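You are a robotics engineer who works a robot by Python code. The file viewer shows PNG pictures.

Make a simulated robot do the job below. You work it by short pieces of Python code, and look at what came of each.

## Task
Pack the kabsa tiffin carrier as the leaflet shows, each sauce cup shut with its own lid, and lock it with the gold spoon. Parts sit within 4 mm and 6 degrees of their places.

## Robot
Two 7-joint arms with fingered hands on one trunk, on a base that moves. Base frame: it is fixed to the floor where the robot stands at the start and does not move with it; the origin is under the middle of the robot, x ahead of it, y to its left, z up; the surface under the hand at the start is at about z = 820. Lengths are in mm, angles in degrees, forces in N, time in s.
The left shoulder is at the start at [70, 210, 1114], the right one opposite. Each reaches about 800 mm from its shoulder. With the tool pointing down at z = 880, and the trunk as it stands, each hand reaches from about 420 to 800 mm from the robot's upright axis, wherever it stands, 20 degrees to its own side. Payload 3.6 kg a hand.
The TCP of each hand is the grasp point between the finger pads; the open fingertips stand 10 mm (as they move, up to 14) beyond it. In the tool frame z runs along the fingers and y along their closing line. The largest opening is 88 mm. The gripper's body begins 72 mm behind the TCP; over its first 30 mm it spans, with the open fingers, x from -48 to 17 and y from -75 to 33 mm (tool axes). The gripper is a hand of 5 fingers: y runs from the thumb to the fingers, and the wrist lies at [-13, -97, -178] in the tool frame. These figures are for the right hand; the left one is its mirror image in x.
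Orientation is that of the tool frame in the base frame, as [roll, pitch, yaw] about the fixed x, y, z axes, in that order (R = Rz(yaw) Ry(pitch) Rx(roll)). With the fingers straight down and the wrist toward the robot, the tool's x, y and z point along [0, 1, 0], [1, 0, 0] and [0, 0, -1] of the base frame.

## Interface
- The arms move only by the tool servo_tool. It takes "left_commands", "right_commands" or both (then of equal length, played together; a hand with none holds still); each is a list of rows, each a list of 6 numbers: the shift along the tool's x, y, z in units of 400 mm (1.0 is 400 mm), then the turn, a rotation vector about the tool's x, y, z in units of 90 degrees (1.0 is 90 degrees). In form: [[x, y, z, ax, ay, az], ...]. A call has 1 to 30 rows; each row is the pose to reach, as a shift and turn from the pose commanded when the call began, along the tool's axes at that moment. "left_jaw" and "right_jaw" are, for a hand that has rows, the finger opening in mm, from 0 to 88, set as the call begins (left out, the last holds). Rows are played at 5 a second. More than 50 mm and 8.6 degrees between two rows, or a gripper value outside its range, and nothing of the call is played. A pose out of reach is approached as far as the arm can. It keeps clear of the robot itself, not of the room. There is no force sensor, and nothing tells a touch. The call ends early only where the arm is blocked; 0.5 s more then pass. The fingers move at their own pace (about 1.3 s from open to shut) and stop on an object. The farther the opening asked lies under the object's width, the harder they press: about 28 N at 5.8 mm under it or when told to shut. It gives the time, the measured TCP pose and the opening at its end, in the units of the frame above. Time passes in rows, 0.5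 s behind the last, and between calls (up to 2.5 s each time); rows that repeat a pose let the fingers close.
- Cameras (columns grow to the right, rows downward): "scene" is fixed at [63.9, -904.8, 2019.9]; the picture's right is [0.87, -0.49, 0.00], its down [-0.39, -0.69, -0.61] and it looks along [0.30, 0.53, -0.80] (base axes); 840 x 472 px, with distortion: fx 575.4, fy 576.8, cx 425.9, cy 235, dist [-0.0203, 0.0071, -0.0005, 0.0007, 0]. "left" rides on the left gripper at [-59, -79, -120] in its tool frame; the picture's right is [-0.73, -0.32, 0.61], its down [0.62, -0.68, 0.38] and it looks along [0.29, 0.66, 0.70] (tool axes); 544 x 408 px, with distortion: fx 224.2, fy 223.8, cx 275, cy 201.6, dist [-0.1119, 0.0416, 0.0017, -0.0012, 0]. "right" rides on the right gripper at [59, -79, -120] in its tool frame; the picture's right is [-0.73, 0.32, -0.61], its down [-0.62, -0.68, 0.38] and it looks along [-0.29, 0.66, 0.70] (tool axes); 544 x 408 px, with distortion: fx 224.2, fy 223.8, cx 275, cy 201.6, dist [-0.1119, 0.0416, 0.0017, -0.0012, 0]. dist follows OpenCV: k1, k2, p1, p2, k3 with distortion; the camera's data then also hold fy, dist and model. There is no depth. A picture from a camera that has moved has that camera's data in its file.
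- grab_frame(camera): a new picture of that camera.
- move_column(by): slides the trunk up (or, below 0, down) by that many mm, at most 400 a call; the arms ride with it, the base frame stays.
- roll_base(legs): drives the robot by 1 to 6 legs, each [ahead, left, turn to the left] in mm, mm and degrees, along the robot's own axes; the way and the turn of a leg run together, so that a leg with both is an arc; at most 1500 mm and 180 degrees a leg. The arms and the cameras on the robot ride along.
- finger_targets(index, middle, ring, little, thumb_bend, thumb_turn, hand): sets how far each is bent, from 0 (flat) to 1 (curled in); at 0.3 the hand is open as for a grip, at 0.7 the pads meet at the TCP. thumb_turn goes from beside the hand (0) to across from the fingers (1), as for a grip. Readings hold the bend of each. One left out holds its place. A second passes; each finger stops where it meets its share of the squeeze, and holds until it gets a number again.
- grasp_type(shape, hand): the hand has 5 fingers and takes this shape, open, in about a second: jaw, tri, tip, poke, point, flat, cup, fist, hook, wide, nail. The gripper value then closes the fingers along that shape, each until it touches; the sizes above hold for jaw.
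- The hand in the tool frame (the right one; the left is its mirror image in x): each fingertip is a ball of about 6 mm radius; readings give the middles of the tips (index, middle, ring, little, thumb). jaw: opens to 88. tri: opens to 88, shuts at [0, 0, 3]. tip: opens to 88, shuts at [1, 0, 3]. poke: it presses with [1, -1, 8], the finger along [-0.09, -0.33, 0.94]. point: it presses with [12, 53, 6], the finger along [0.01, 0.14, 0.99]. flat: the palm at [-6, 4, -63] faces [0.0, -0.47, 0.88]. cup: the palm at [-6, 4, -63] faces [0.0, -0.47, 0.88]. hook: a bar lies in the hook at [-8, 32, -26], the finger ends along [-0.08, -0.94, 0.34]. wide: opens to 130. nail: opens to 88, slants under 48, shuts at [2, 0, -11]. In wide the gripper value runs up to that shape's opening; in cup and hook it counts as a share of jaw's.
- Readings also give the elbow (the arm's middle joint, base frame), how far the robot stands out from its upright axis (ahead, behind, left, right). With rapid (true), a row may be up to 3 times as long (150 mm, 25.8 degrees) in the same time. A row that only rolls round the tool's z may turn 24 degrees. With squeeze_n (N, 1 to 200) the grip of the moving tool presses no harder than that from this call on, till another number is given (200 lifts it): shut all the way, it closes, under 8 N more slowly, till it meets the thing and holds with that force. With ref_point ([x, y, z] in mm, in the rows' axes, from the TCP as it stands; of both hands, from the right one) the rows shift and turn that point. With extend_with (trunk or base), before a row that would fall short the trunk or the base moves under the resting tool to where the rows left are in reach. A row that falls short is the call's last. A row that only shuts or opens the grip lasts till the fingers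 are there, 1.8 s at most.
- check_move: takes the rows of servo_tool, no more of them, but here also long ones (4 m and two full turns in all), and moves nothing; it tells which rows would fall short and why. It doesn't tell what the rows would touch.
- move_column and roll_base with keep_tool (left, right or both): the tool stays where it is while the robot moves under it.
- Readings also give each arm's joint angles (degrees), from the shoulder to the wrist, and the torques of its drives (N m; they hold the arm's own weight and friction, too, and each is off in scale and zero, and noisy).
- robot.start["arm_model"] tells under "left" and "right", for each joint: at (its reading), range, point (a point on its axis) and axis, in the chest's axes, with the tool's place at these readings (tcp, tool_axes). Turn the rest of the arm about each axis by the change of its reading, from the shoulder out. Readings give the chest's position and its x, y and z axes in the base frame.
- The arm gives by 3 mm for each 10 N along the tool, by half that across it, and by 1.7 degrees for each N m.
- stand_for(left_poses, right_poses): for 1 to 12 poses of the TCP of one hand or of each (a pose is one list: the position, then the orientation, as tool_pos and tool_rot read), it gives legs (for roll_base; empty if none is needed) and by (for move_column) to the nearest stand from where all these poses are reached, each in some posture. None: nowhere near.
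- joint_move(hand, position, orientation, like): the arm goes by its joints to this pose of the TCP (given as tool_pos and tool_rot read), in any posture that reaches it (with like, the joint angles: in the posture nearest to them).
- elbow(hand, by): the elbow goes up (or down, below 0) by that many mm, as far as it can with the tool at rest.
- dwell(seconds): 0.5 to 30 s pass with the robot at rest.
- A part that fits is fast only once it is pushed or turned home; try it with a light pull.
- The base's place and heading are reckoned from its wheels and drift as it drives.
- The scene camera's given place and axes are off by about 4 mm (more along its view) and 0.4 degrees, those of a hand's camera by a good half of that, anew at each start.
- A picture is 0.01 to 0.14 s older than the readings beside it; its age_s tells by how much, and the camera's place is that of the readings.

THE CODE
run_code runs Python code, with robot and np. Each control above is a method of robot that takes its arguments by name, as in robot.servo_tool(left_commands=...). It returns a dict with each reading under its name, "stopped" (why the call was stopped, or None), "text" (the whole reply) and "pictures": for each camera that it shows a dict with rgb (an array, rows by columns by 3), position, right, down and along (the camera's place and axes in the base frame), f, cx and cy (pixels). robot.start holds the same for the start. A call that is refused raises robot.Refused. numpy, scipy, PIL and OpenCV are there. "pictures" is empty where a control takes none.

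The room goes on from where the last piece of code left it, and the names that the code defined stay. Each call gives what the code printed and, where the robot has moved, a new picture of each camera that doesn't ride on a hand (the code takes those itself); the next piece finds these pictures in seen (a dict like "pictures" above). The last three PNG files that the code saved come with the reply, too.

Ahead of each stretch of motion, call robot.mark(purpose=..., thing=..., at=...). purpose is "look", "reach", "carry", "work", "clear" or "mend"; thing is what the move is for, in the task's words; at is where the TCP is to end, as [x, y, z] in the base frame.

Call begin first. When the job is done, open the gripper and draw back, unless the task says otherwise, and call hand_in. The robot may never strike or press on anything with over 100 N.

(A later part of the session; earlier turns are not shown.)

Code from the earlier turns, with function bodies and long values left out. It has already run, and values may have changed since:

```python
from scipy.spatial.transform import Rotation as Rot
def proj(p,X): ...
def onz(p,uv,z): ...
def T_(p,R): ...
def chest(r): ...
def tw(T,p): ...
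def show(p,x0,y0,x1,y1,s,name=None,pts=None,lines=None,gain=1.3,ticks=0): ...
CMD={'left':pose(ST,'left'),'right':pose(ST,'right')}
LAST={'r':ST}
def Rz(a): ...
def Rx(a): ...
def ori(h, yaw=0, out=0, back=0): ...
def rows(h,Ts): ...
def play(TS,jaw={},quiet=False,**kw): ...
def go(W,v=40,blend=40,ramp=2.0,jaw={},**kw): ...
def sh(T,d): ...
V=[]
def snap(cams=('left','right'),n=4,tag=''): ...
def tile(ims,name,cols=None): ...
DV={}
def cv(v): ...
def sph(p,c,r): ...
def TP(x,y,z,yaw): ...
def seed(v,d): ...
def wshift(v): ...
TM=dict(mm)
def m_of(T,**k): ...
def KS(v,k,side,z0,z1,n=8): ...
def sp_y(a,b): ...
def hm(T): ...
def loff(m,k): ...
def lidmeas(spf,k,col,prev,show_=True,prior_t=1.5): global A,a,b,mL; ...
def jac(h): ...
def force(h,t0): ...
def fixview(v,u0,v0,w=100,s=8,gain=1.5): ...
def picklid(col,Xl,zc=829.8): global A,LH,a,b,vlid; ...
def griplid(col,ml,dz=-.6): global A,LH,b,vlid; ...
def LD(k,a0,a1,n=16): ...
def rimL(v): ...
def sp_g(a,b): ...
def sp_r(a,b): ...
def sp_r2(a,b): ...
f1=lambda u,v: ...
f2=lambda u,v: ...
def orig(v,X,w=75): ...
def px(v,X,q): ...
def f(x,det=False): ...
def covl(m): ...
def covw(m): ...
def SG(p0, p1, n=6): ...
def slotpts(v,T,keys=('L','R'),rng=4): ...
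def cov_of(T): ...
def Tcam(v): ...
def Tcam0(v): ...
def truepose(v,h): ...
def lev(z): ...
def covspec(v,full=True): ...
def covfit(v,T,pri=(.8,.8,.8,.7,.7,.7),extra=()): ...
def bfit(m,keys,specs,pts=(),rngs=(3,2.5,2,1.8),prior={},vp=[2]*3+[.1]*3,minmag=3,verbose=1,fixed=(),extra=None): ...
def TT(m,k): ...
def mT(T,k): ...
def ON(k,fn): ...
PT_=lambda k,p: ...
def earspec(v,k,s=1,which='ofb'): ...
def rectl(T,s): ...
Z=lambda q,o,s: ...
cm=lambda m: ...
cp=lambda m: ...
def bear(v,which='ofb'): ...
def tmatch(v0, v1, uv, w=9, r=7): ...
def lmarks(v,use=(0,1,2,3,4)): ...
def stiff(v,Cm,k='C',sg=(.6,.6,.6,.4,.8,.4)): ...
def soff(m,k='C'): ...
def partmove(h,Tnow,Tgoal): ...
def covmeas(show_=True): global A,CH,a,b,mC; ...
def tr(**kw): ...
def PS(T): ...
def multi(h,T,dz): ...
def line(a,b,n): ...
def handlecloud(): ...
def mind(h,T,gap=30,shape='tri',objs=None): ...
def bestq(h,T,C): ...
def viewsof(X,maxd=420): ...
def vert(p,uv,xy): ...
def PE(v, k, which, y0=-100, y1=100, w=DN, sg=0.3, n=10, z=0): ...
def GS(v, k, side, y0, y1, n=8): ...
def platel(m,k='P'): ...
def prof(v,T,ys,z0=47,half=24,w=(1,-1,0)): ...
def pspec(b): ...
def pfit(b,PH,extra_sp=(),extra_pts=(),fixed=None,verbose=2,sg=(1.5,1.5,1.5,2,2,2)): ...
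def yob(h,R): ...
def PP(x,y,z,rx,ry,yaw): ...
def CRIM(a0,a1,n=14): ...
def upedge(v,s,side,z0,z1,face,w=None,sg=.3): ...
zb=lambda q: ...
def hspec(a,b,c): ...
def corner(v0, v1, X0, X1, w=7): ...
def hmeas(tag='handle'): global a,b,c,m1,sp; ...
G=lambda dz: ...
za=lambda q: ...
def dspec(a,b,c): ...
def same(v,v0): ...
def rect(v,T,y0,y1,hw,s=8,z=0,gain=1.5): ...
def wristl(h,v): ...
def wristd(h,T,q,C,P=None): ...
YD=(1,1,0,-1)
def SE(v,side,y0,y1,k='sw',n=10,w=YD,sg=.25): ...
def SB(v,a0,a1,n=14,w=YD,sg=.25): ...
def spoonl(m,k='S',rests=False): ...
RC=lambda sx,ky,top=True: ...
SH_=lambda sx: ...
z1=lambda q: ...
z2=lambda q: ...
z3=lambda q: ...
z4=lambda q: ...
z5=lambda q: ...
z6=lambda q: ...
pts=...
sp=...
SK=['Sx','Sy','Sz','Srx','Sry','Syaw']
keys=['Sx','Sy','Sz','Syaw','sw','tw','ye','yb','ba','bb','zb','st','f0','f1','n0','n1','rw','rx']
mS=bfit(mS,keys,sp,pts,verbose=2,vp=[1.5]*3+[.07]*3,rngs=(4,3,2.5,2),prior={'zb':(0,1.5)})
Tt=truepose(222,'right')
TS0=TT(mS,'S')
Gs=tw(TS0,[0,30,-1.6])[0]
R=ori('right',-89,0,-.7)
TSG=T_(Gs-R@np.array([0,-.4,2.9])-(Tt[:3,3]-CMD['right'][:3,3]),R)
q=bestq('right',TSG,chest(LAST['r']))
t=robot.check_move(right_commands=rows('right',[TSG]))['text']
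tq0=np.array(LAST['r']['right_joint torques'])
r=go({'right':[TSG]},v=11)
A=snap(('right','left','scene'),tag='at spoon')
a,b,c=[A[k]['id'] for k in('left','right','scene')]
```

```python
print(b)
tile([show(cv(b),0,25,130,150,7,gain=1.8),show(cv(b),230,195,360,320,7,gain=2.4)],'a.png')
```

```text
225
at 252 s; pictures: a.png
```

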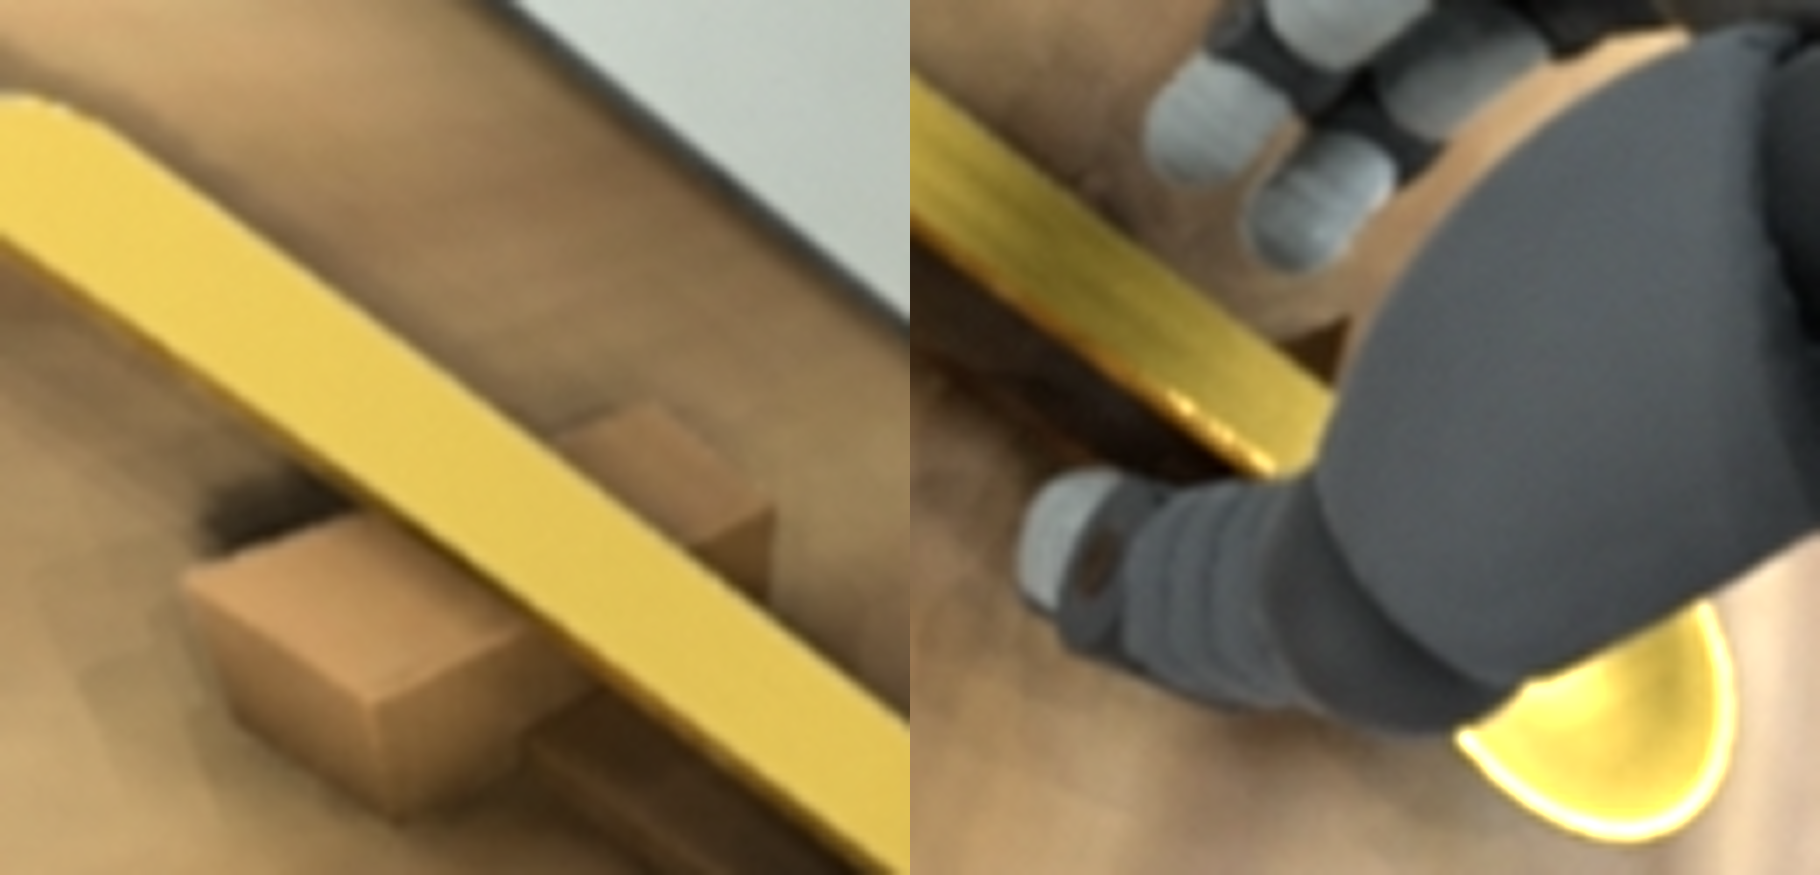

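```python
z7=lambda q:Z(q,(0,25),7); z8=lambda q:Z((q[0]-910,q[1]),(230,195),7)
pts2=pts+[(b,RC(-1,'f1'),z7((178,579)),.4),(b,RC(-1,'f0'),z7((376,703)),.4),(b,RC(1,'f1'),z7((646,400)),.6),(b,RC(1,'f0'),z7((775,507)),.4),(b,RC(-1,'f0',0),z7((400,824)),.7),(b,RC(1,'n1'),z8((1352,313)),.6)]
sp2=sp+[SE(b,1,18,185,n=30),SE(b,-1,30,185,n=24),SB(b,195,290),(b,ON('S',SG(lambda m:[-m['sw'],195,-m['s2']],lambda m:[-m['sw'],176,-m['s2']],8)),(1,1,-3,-1),.4),(b,ON('S',SG(lambda m:[-m['sw'],155,-m['s2']],lambda m:[-m['sw'],60,-m['s2']],14)),(1,1,-3,-1),.4)]
mS['s2']=3.2
mS=bfit(mS,keys+['s2'],sp2,pts2,verbose=1,vp=[1.5]*3+[.07]*3,rngs=(4,3,2.5,2),prior={'zb':(0,1.5)})
Tt=truepose(b,'right'); TS0=TT(mS,'S'); print('shift',wshift(b),DV[b][3:],'true-cmd',Tt[:3,3]-CMD['right'][:3,3])
ft=np.array(r['right_fingertips'])[[0,1,4]]; tp=tw(Tt,ft); print('tips in spoon frame',np.round(tw(np.linalg.inv(TS0),tp),2).tolist())
p=cv(b)
show(p,230,195,330,300,10,'a.png',gain=2.4,lines=[sph(p,x,6) for x in tp]+spoonl(mS,rests=True));
```

```text
{'Sx': '546.89~0.83', 'Sy': '-203.42~0.62', 'Sz': '837.77~0.40', 'Syaw': '-87.83~0.05', 'sw': '5.97~0.05', 'tw': '2.97~0.05', 'ye': '224.26~0.40', 'yb': '-26.66~0.91', 'ba': '28.05~0.23', 'bb': '20.00~0.13', 'zb': '0.23~0.20', 'st': '3.20~0.18', 'f0': '160.41~0.24', 'f1': '172.12~0.22', 'n0': '-1.34~0.97', 'n1': '10.15~0.83', 'rw': '17.75~0.10', 'rx': '-0.13~0.10', 's2': '1.52~0.23'}
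shift [ 1.7  0.1 -0. ] [ 0. -0.  0.] true-cmd [ 0.1 -1.2 -0.3]
tips in spoon frame [[22.61, 36.93, -1.98], [22.35, 22.04, -1.92], [-22.34, 30.89, -0.67]]
at 252 s; pictures: a.png
```

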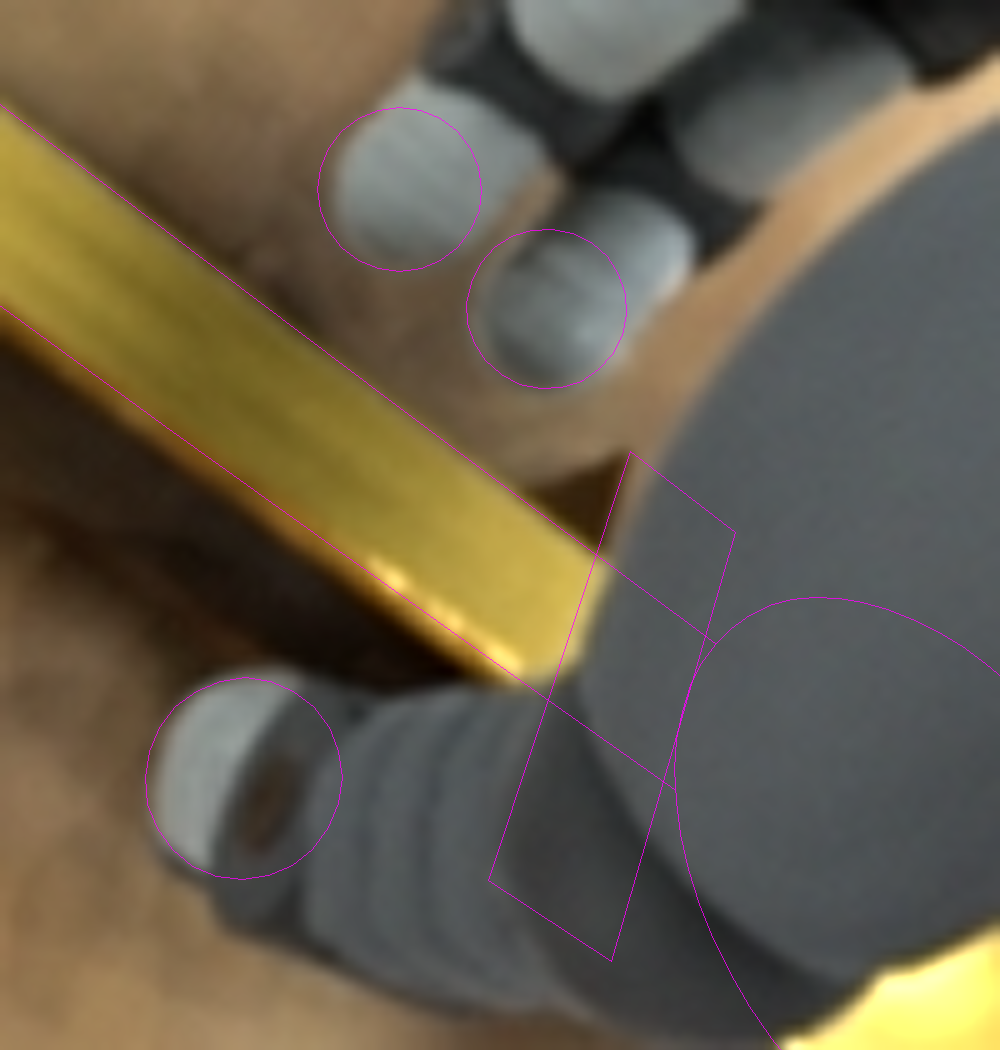

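```python
b0=b
r=play({'right':[CMD['right']]},jaw={'right':0},squeeze_n=11)
print(r['right_fingertips'],r['right_bend'])
A=snap(('right','left','scene'),tag='grip spoon'); a,b,c=[A[k]['id'] for k in('left','right','scene')]; same(a,211); same(c,212); same(b,b0)
for uv in ((25.5,107.5),(53,125),(110,97),(268,178)):
    q,sc=tmatch(b0,b,np.array(uv,float),w=7,r=3); print(np.round(q-uv,2),round(sc,2),end=' ')
show(cv(b),0,20,380,330,3,'r.png',gain=1.7,lines=spoonl(mS,rests=True)); show(cv(b),230,195,330,300,10,'a.png',gain=2.4);
```

```text
t 253.7 stopped None chest [4.5, 0.1, 1265.5]
  right [ 576.  -203.1  839.5] err [-0.9 -1.5 -0.2] [-0.1, -0.0, -0.2] gap 9.5 q [83.0, 8.0, -136.0, 56.0, 87.0, -75.0, 144.0]
[[6.8, 6.3, 4.3], [-6.9, 8.6, 3.0], [-21.1, -6.5, -46.4], [-30.0, -7.1, -51.9], [0.3, -15.3, 1.9]] [0.68, 0.68, 0.95, 0.96, 0.62, 1.0]
[-1.5 -0.2] 0.99 [-0.8  0. ] 0.99 [-1.   0.2] 0.99 [-0.3  0. ] 0.99
at 254 s; pictures: scene, r.png, a.png
```

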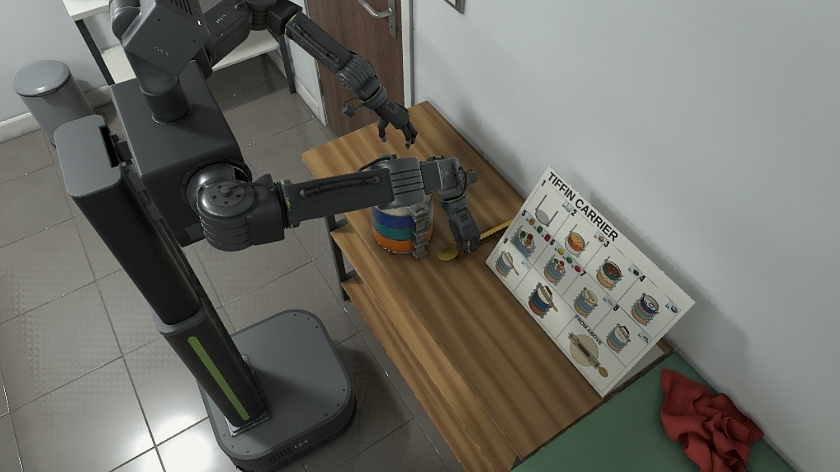

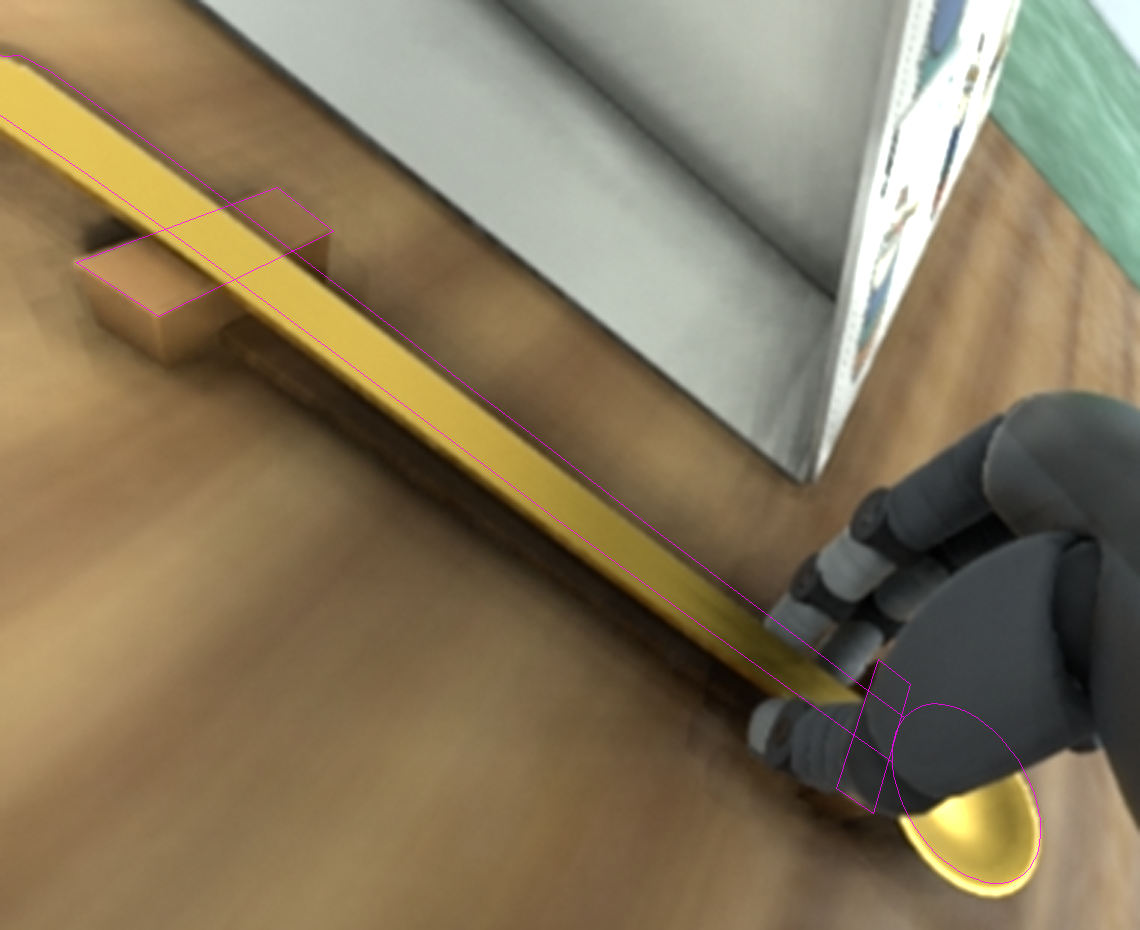

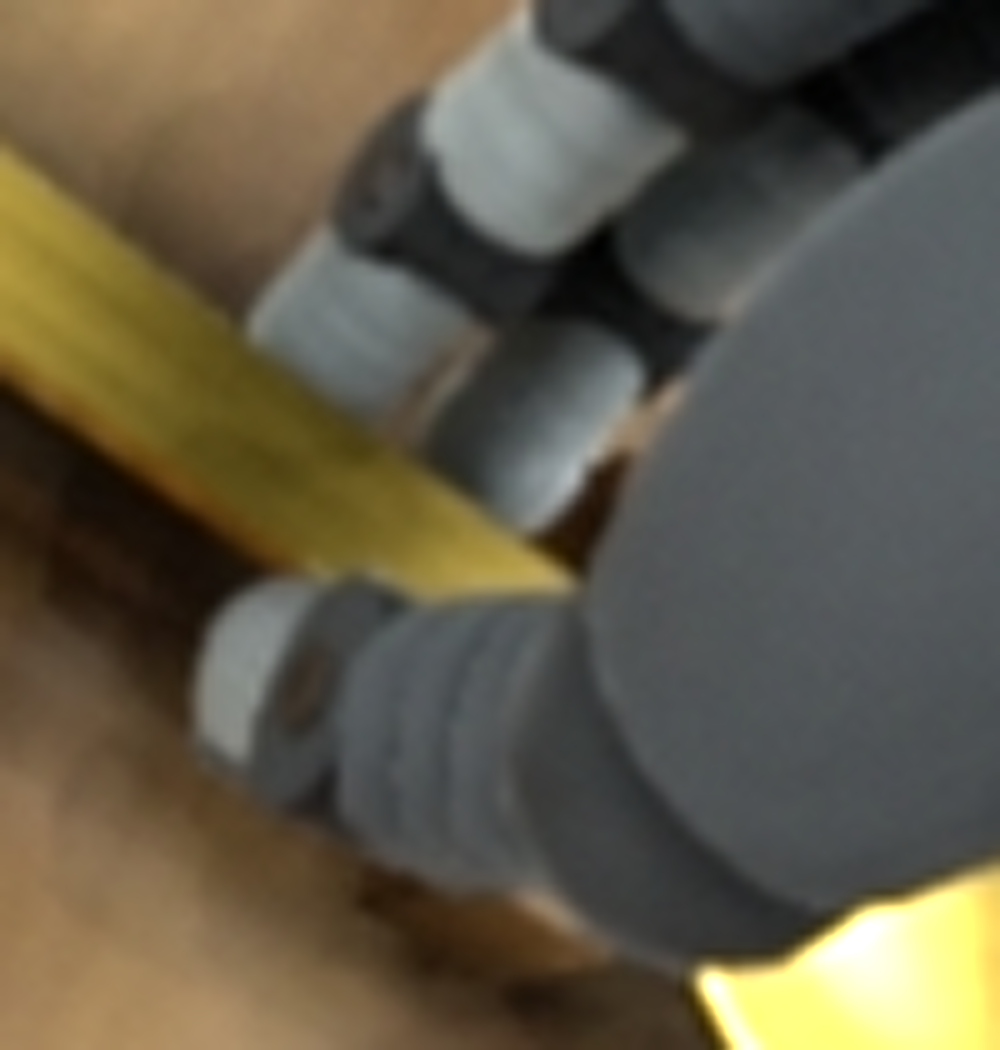

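```python
rp=[]
for sx,ky in ((-1,'f1'),(-1,'f0'),(1,'f0')):
    X=RC(sx,ky)(mS)[0]; u0=proj(cv(b0),X)[0]; q,sc=tmatch(b0,b,u0,w=7,r=3); rp.append((b,(lambda m,X=X:X),q,.2))
for uv in ((268,178),(45,8),(331,58)):
    X=onz(cv(b0),uv,820)[0]
    if uv[1]>12: q,sc=tmatch(b0,b,np.array(uv,float),w=7,r=3); rp.append((b,(lambda m,X=X:X),q,.2))
DV[c]=DV[221].copy(); same(c,221); same(a,223)
m2=dict(mS,Sy=mS['Sy']+3)
sp=[SE(b,1,48,185,n=30),SE(b,-1,48,185,n=24),SB(b,195,290),SB(c,150,380,20),SE(c,1,70,150,n=14),SE(c,-1,70,150,n=14),SE(a,1,120,190,w=(1,1,-2,-1),sg=.4)]
m2=bfit(m2,SK,sp,rp,verbose=2,vp=[1.5]*3+[.05]*3,rngs=(4,3,2.5,2),fixed=(a,c))
print({k:round(mS[k],2) for k in SK})
Tt=truepose(b,'right'); SHd=np.linalg.inv(Tt)@TT(m2,'S')
ft=np.array(r['right_fingertips'])[[0,1,4]]; print('tips in spoon frame',np.round(tw(np.linalg.inv(SHd),ft),2).tolist())
p=cv(b)
tile([show(p,230,195,360,325,7,gain=2.2,lines=[sph(p,x,6) for x in tw(Tt,ft)]+spoonl(m2)),show(cv(c),430,210,520,275,10,gain=1.5,lines=spoonl(m2))],'a.png')
```

```text
{'Sx': '547.24~0.48', 'Sy': '-200.73~0.21', 'Sz': '838.24~0.31', 'Srx': '-0.27~0.17', 'Sry': '0.55~0.93', 'Syaw': '-88.28~0.11'}
0:v228:30:0.04 1:v228:21:-0.22 2:v228:14:-0.03 3:v230:19:-0.09 4:v230:14:-0.10 5:v230:13:-0.06 6:v229:10:-0.06
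p0:v228:[0.1, 0.1] p1:v228:[-0.3, 0.0] p2:v228:[0.2, -0.2] p3:v228:[-0.1, 0.1] p4:v228:[-0.0, -0.1]
228 [0.01, -0.01, 0.01] [1.7 0.1 0.1]
{'Sx': np.float64(546.89), 'Sy': np.float64(-203.42), 'Sz': np.float64(837.77), 'Srx': np.float64(0.0), 'Sry': np.float64(0.0), 'Syaw': np.float64(-87.83)}
tips in spoon frame [[9.68, 36.05, -2.79], [11.76, 22.3, -1.58], [-12.03, 29.87, -0.47]]
at 254 s; pictures: a.png
```

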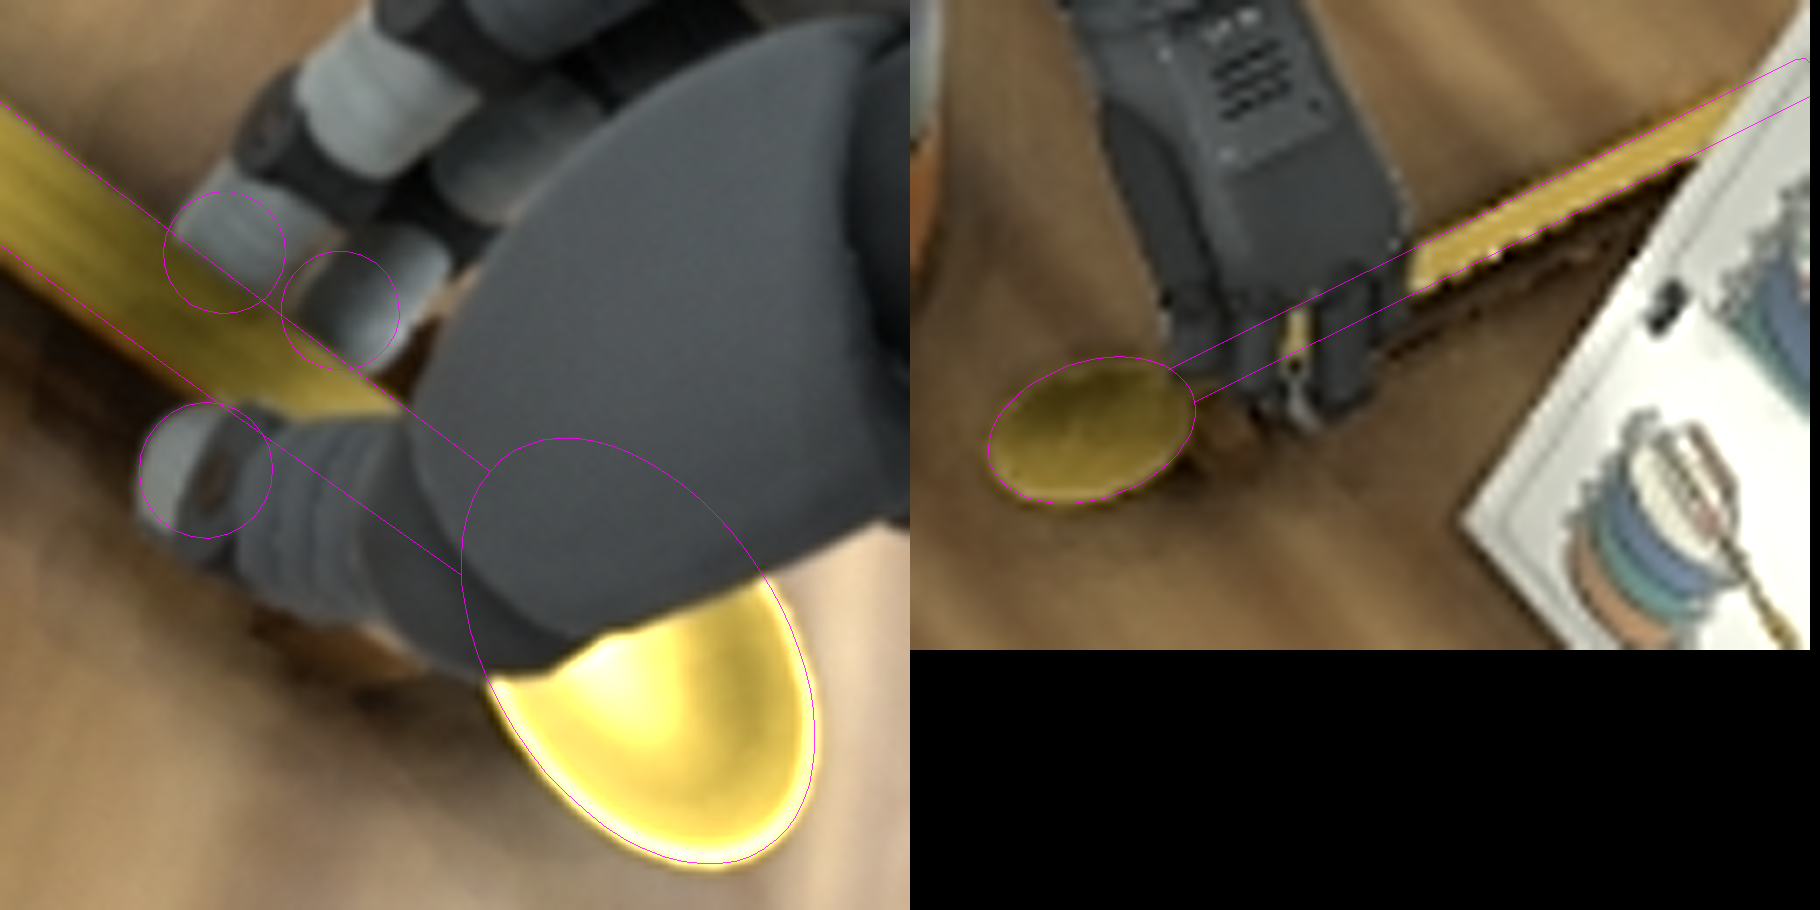

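```python
mS.update({k:m2[k] for k in SK})
robot.mark(purpose='carry',thing='gold spoon',at=[470.,-365.,1004.])
T0=CMD['right'].copy()
r=play({'right':[sh(T0,[0,0,2]),sh(T0,[.5,0,6]),sh(T0,[1.5,0,11]),sh(T0,[2,0,15])]})
print(r['right_fingertips'],r['right_bend'])
def smeas(tag):
    global a,b,c,m2
    a0,b0,c0=a,b,c; A=snap(('right','left','scene'),tag=tag); a,b,c=[A[k]['id'] for k in('left','right','scene')]; same(a,a0); same(c,c0); DV[b]=DV[b0].copy()
    m2={**TM,**mS,**mT(truepose(b,'right')@SHd,'S')}
smeas('lift spoon')
tile([show(cv(b),0,20,380,330,3,gain=1.7,lines=spoonl(m2)),show(cv(c),430,205,520,275,8,gain=1.5,lines=spoonl(m2))],'a.png',1); show(cv(a),255,95,335,145,10,'l.png',gain=1.6,lines=spoonl(m2));
```

```text
t 255.0 stopped None chest [4.7, 0.1, 1265.5]
  right [ 579.4 -203.6  853.8] err [ 0.5 -2.  -0.9] [-0.1, -0.0, -0.2] gap 7.8 q [85.0, 9.0, -136.0, 58.0, 87.0, -76.0, 144.0]
[[7.4, 7.7, 2.7], [-7.5, 7.3, 3.3], [-20.9, -4.4, -54.2], [-31.6, -5.6, -58.5], [0.1, -11.8, 1.9]] [0.69, 0.69, 1.0, 1.0, 0.64, 1.0]
at 255 s; pictures: scene, a.png, l.png
```

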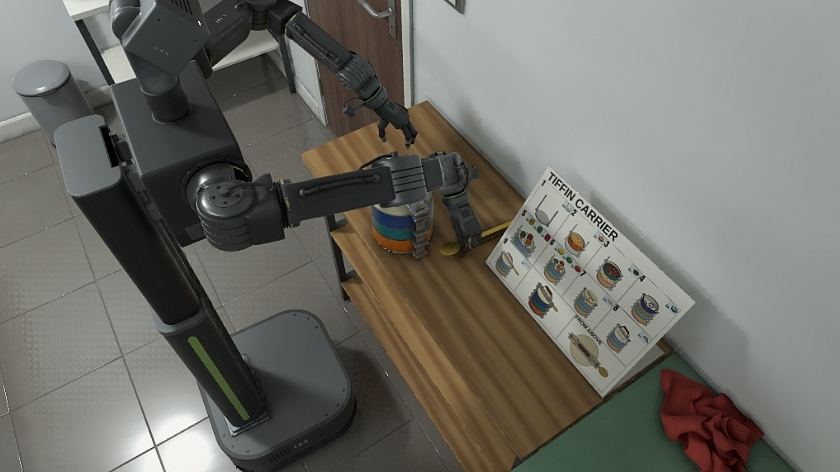

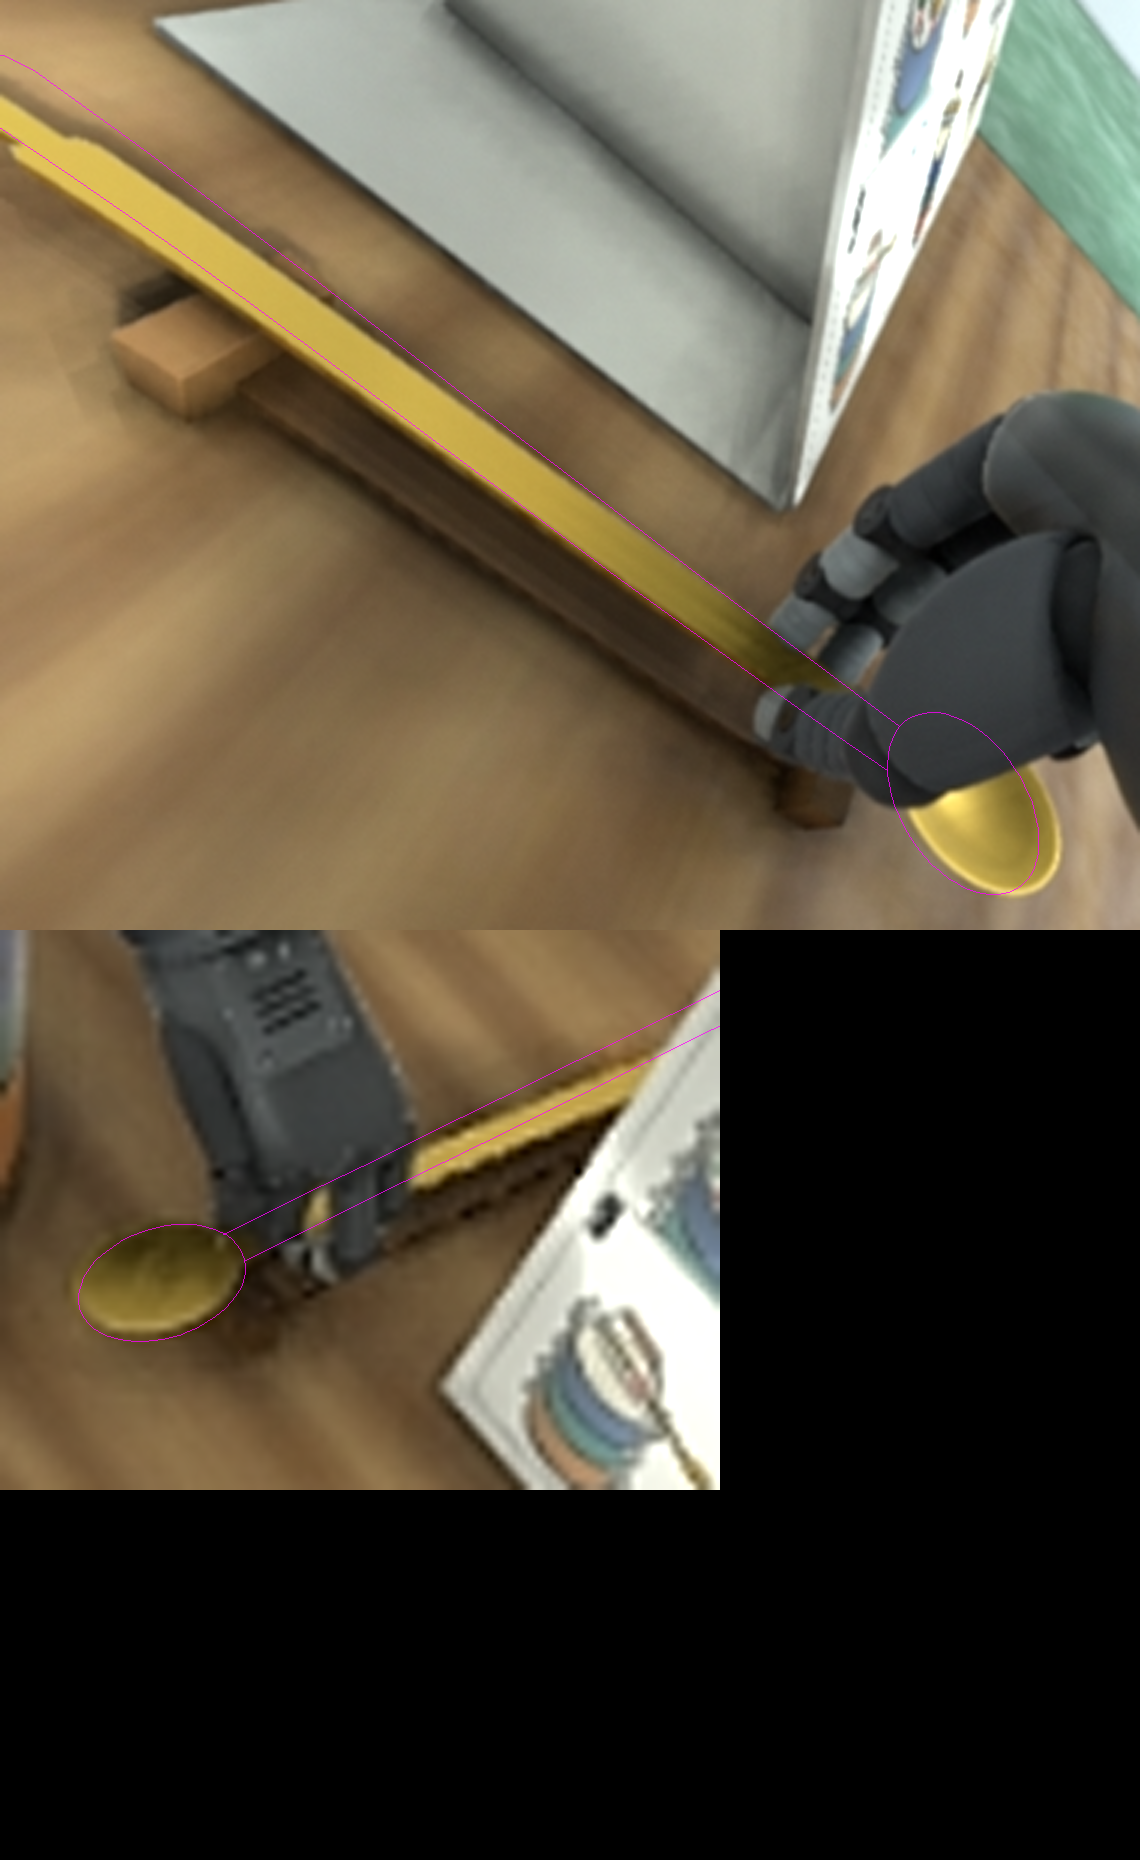

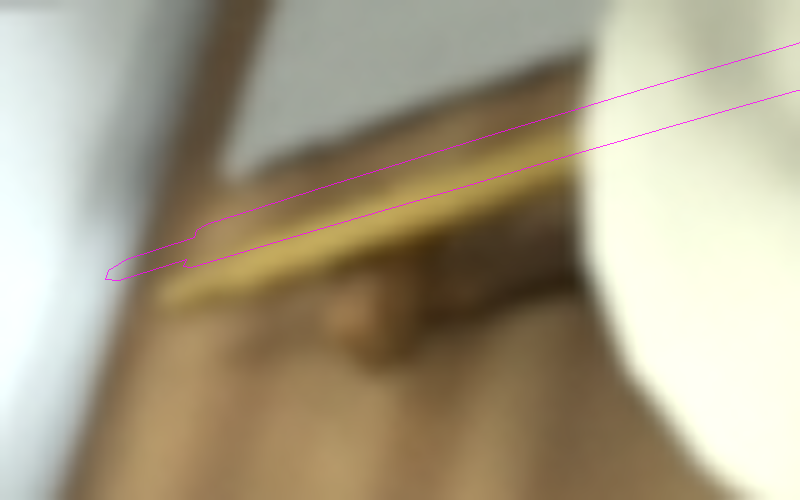

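```python
rp=[]
zz=lambda q:Z(q,(0,20),3)
XR=lambda sx,ky,top=True:tw(TS0,[mS['rx']+sx*mS['rw'],mS[ky],-mS['st'] if top else 819.7-TS0[2,3]])[0]
for X,q in ((XR(-1,'f1'),(110,338)),(XR(-1,'f0'),(182,382)),(XR(-1,'f0',0),(190,421)),(onz(cv(225),(268,178),820)[0],(789,512)),(onz(cv(222),(58.5,57.5),821)[0],(155,21))):
    rp.append((b,(lambda m,X=X:X),zz(q),1.0))
pts=[(b,SH_(-1),zz((20,138)),.7),(b,SH_(1),zz((68,137)),.7),(a,PT_('S',lambda m:[0,m['ye'],0]),Z((160,298),(255,95),10),1)]
Tg_=TT(m2,'S'); piv=tw(Tg_,[0,30,0])[0]; Rr=Rz(-2)@Tg_[:3,:3]@Rx(-3.5); m2.update(mT(T_(piv-Rr@[0,30,0],Rr),'S'))
sp=[SE(b,1,48,185,n=30),SE(b,-1,48,185,n=24),SB(b,195,290),SB(c,150,380,20),SE(c,1,70,150,n=14),SE(c,-1,70,150,n=14),SE(a,1,120,190,w=(1,1,-2,-1),sg=.4)]
m2=bfit(m2,SK,sp,rp+pts,verbose=2,vp=[1.5]*3+[.05]*3,rngs=(5,4,3,2.5,2),fixed=(a,c))
Tt=truepose(b,'right'); SHd=np.linalg.inv(Tt)@TT(m2,'S')
ft=np.array(r['right_fingertips'])[[0,1,4]]; print('tips in spoon frame',np.round(tw(np.linalg.inv(SHd),ft),2).tolist(),'over far rest',tw(TT(m2,'S'),[0,172,-3.2])[0]-XR(0,'f1'))
p=cv(b)
tile([show(p,230,195,360,325,7,gain=2.2,lines=[sph(p,x,6) for x in tw(Tt,ft)]+spoonl(m2)),show(p,0,40,130,170,7,gain=1.8,lines=spoonl(m2))],'a.png')
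```

```text
{'Sx': '550.72~0.44', 'Sy': '-201.95~0.29', 'Sz': '855.29~0.44', 'Srx': '-5.15~0.17', 'Sry': '2.85~0.92', 'Syaw': '-89.75~0.16'}
0:v231:30:0.07 1:v231:24:-0.01 2:v231:14:-0.01 3:v233:19:-0.26 4:v233:14:-0.02 5:v233:14:0.12 6:v232:10:-0.23
p0:v231:[-0.0, -0.7] p1:v231:[-0.6, -0.1] p2:v231:[-0.4, 1.1] p3:v231:[-1.7, -2.6] p4:v231:[1.1, 1.0] p5:v231:[-0.0, 1.3] p6:v231:[-1.0, 0.2] p7:v232:[0.5, -0.2]
231 [-0.01, 0.01, 0.01] [ 0.1 -0.   0.5]
tips in spoon frame [[9.91, 36.9, -0.36], [9.68, 22.11, -2.3], [-9.54, 29.44, -1.04]] over far rest [ 2.9 -3.5  2.1]
at 255 s; pictures: a.png
```

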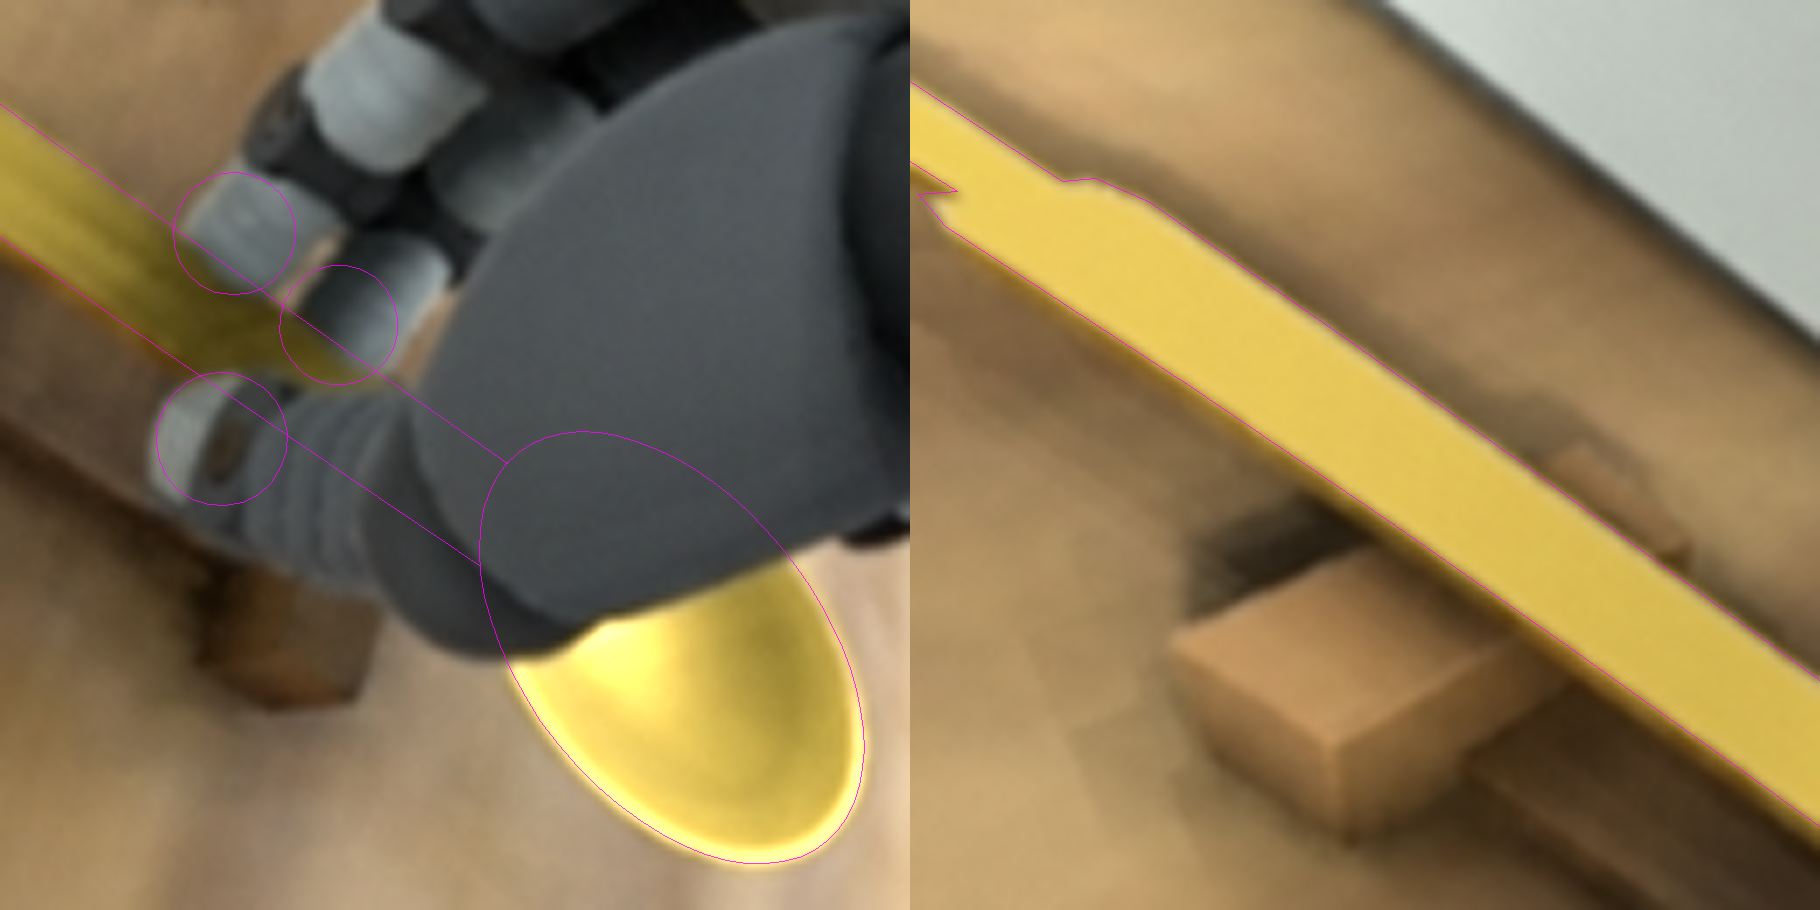

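```python
b1=b; smeas('lift spoon 2'); same(b,b1); print(V[b]['rd']['time'],V[b]['rd']['right_finger_gap'],V[b]['rd']['right_fingertips'])
for uv in ((22,65),(12,68),(340,310),(37,132.5),(61,147)):
    q,sc=tmatch(b1,b,np.array(uv,float),w=7,r=3); print(np.round(q-uv,2),round(sc,2),end=' ')
zz=lambda q:Z((q[0]-910,q[1]),(0,40),7)
rp=[(b,(lambda m,X=X:X),zz(q),.4) for X,q in ((XR(-1,'f1'),(1168,637)),(XR(-1,'f0'),(1333,740)),(XR(1,'f0'),(1693,548)),(XR(1,'f1'),(1583,441)))]
rp+=[(b,(lambda m,X=XR(-1,'f0',0):X),zz((1352,848)),.7)]+[(b,(lambda m,X=XR(-1,k,t):X),Z(q,(230,195),7),.7) for k,t,q in (('n0',1,(360,700)),('n1',0,(198,660)))]
pts=[(b,SH_(-1),zz((958,192)),.5),(b,SH_(1),zz((1063,181)),.5),(a,PT_('S',lambda m:[0,m['ye'],0]),Z((160,298),(255,95),10),1)]
sp=[SE(b,1,48,190,n=30),SE(b,-1,48,190,n=24),SB(b,195,290),SB(c,170,380,20),SE(c,1,70,150,n=14),SE(c,-1,70,150,n=14),SE(a,1,120,190,w=(1,1,-2,-1),sg=.4)]
m2=bfit(m2,SK,sp,rp+pts,verbose=2,vp=[1.5]*3+[.05]*3,rngs=(3,2.5,2),fixed=(a,c)); print(tw(TT(m2,'S'),[[-6,172,-3.2],[6,172,-3.2]])-XR(0,'f1'))
```

```text
255.0 7.8 [[7.4, 7.7, 2.7], [-7.5, 7.3, 3.3], [-20.9, -4.4, -54.2], [-31.6, -5.6, -58.5], [0.1, -11.8, 1.9]]
[0. 0.] 1.0 [0. 0.] 1.0 [0. 0.] 1.0 [0. 0.] 1.0 [0. 0.] 1.0 {'Sx': '550.47~0.39', 'Sy': '-201.54~0.23', 'Sz': '854.90~0.34', 'Srx': '-5.16~0.16', 'Sry': '2.80~0.89', 'Syaw': '-89.75~0.15'}
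0:v234:30:0.15 1:v234:24:0.03 2:v234:14:-0.04 3:v236:19:-0.15 4:v236:14:-0.09 5:v236:14:0.16 6:v235:10:-0.57
p0:v234:[0.1, -0.1] p1:v234:[-0.1, 0.6] p2:v234:[0.5, -2.1] p3:v234:[-0.6, 0.3] p4:v234:[0.0, -0.6] p5:v234:[-0.7, 0.7] p6:v234:[-0.7, 0.8] p7:v234:[-0.1, 0.1] p8:v234:[-0.0, 0.2] p9:v235:[0.7, 0.1]
234 [-0.01, 0.0, 0.03] [-0.2  0.4  0.2]
[[ 2.6  2.9  2. ]
 [ 2.6 -9.1  1.4]]
at 255 s; pictures: none, as the robot has not moved
```

```python
mS.update({k:m2[k] for k in SK}); SHd=np.linalg.inv(truepose(b,'right'))@TT(m2,'S'); b1=b
T0=CMD['right'].copy()
r=play({'right':[sh(T0,[0,0,3]),sh(T0,[0,0,8]),sh(T0,[0,0,13]),sh(T0,[0,0,16])]})
print(r['right_fingertips'],r['right_bend'])
smeas('lift spoon 3')
for uv in ((22,65),(12,68),(340,310)):
    q,sc=tmatch(b1,b,np.array(uv,float),w=7,r=5) if uv[0]>12 else (np.array(uv),0); print(np.round(q-uv,2),round(sc,2),end=' ')
show(cv(b),0,20,380,330,3,'a.png',gain=1.7,lines=spoonl(m2)); show(cv(a),245,85,335,145,10,'l.png',gain=1.6,lines=spoonl(m2));
```

```text
t 256.0 stopped None chest [4.7, 0.0, 1265.5]
  right [ 578.5 -203.   870.2] err [-0.4 -1.4 -0.5] [-0.1, -0.0, -0.2] gap 7.8 q [87.0, 10.0, -135.0, 61.0, 87.0, -77.0, 145.0]
[[7.4, 7.7, 2.7], [-7.5, 7.3, 3.3], [-20.8, -4.3, -55.2], [-31.3, -4.5, -59.5], [0.1, -11.8, 1.9]] [0.69, 0.69, 1.0, 1.0, 0.64, 1.0]
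[0.7 1. ] 0.97 [0 0] 0 [ 0.5 -0.2] 0.99
at 256 s; pictures: scene, a.png, l.png
```

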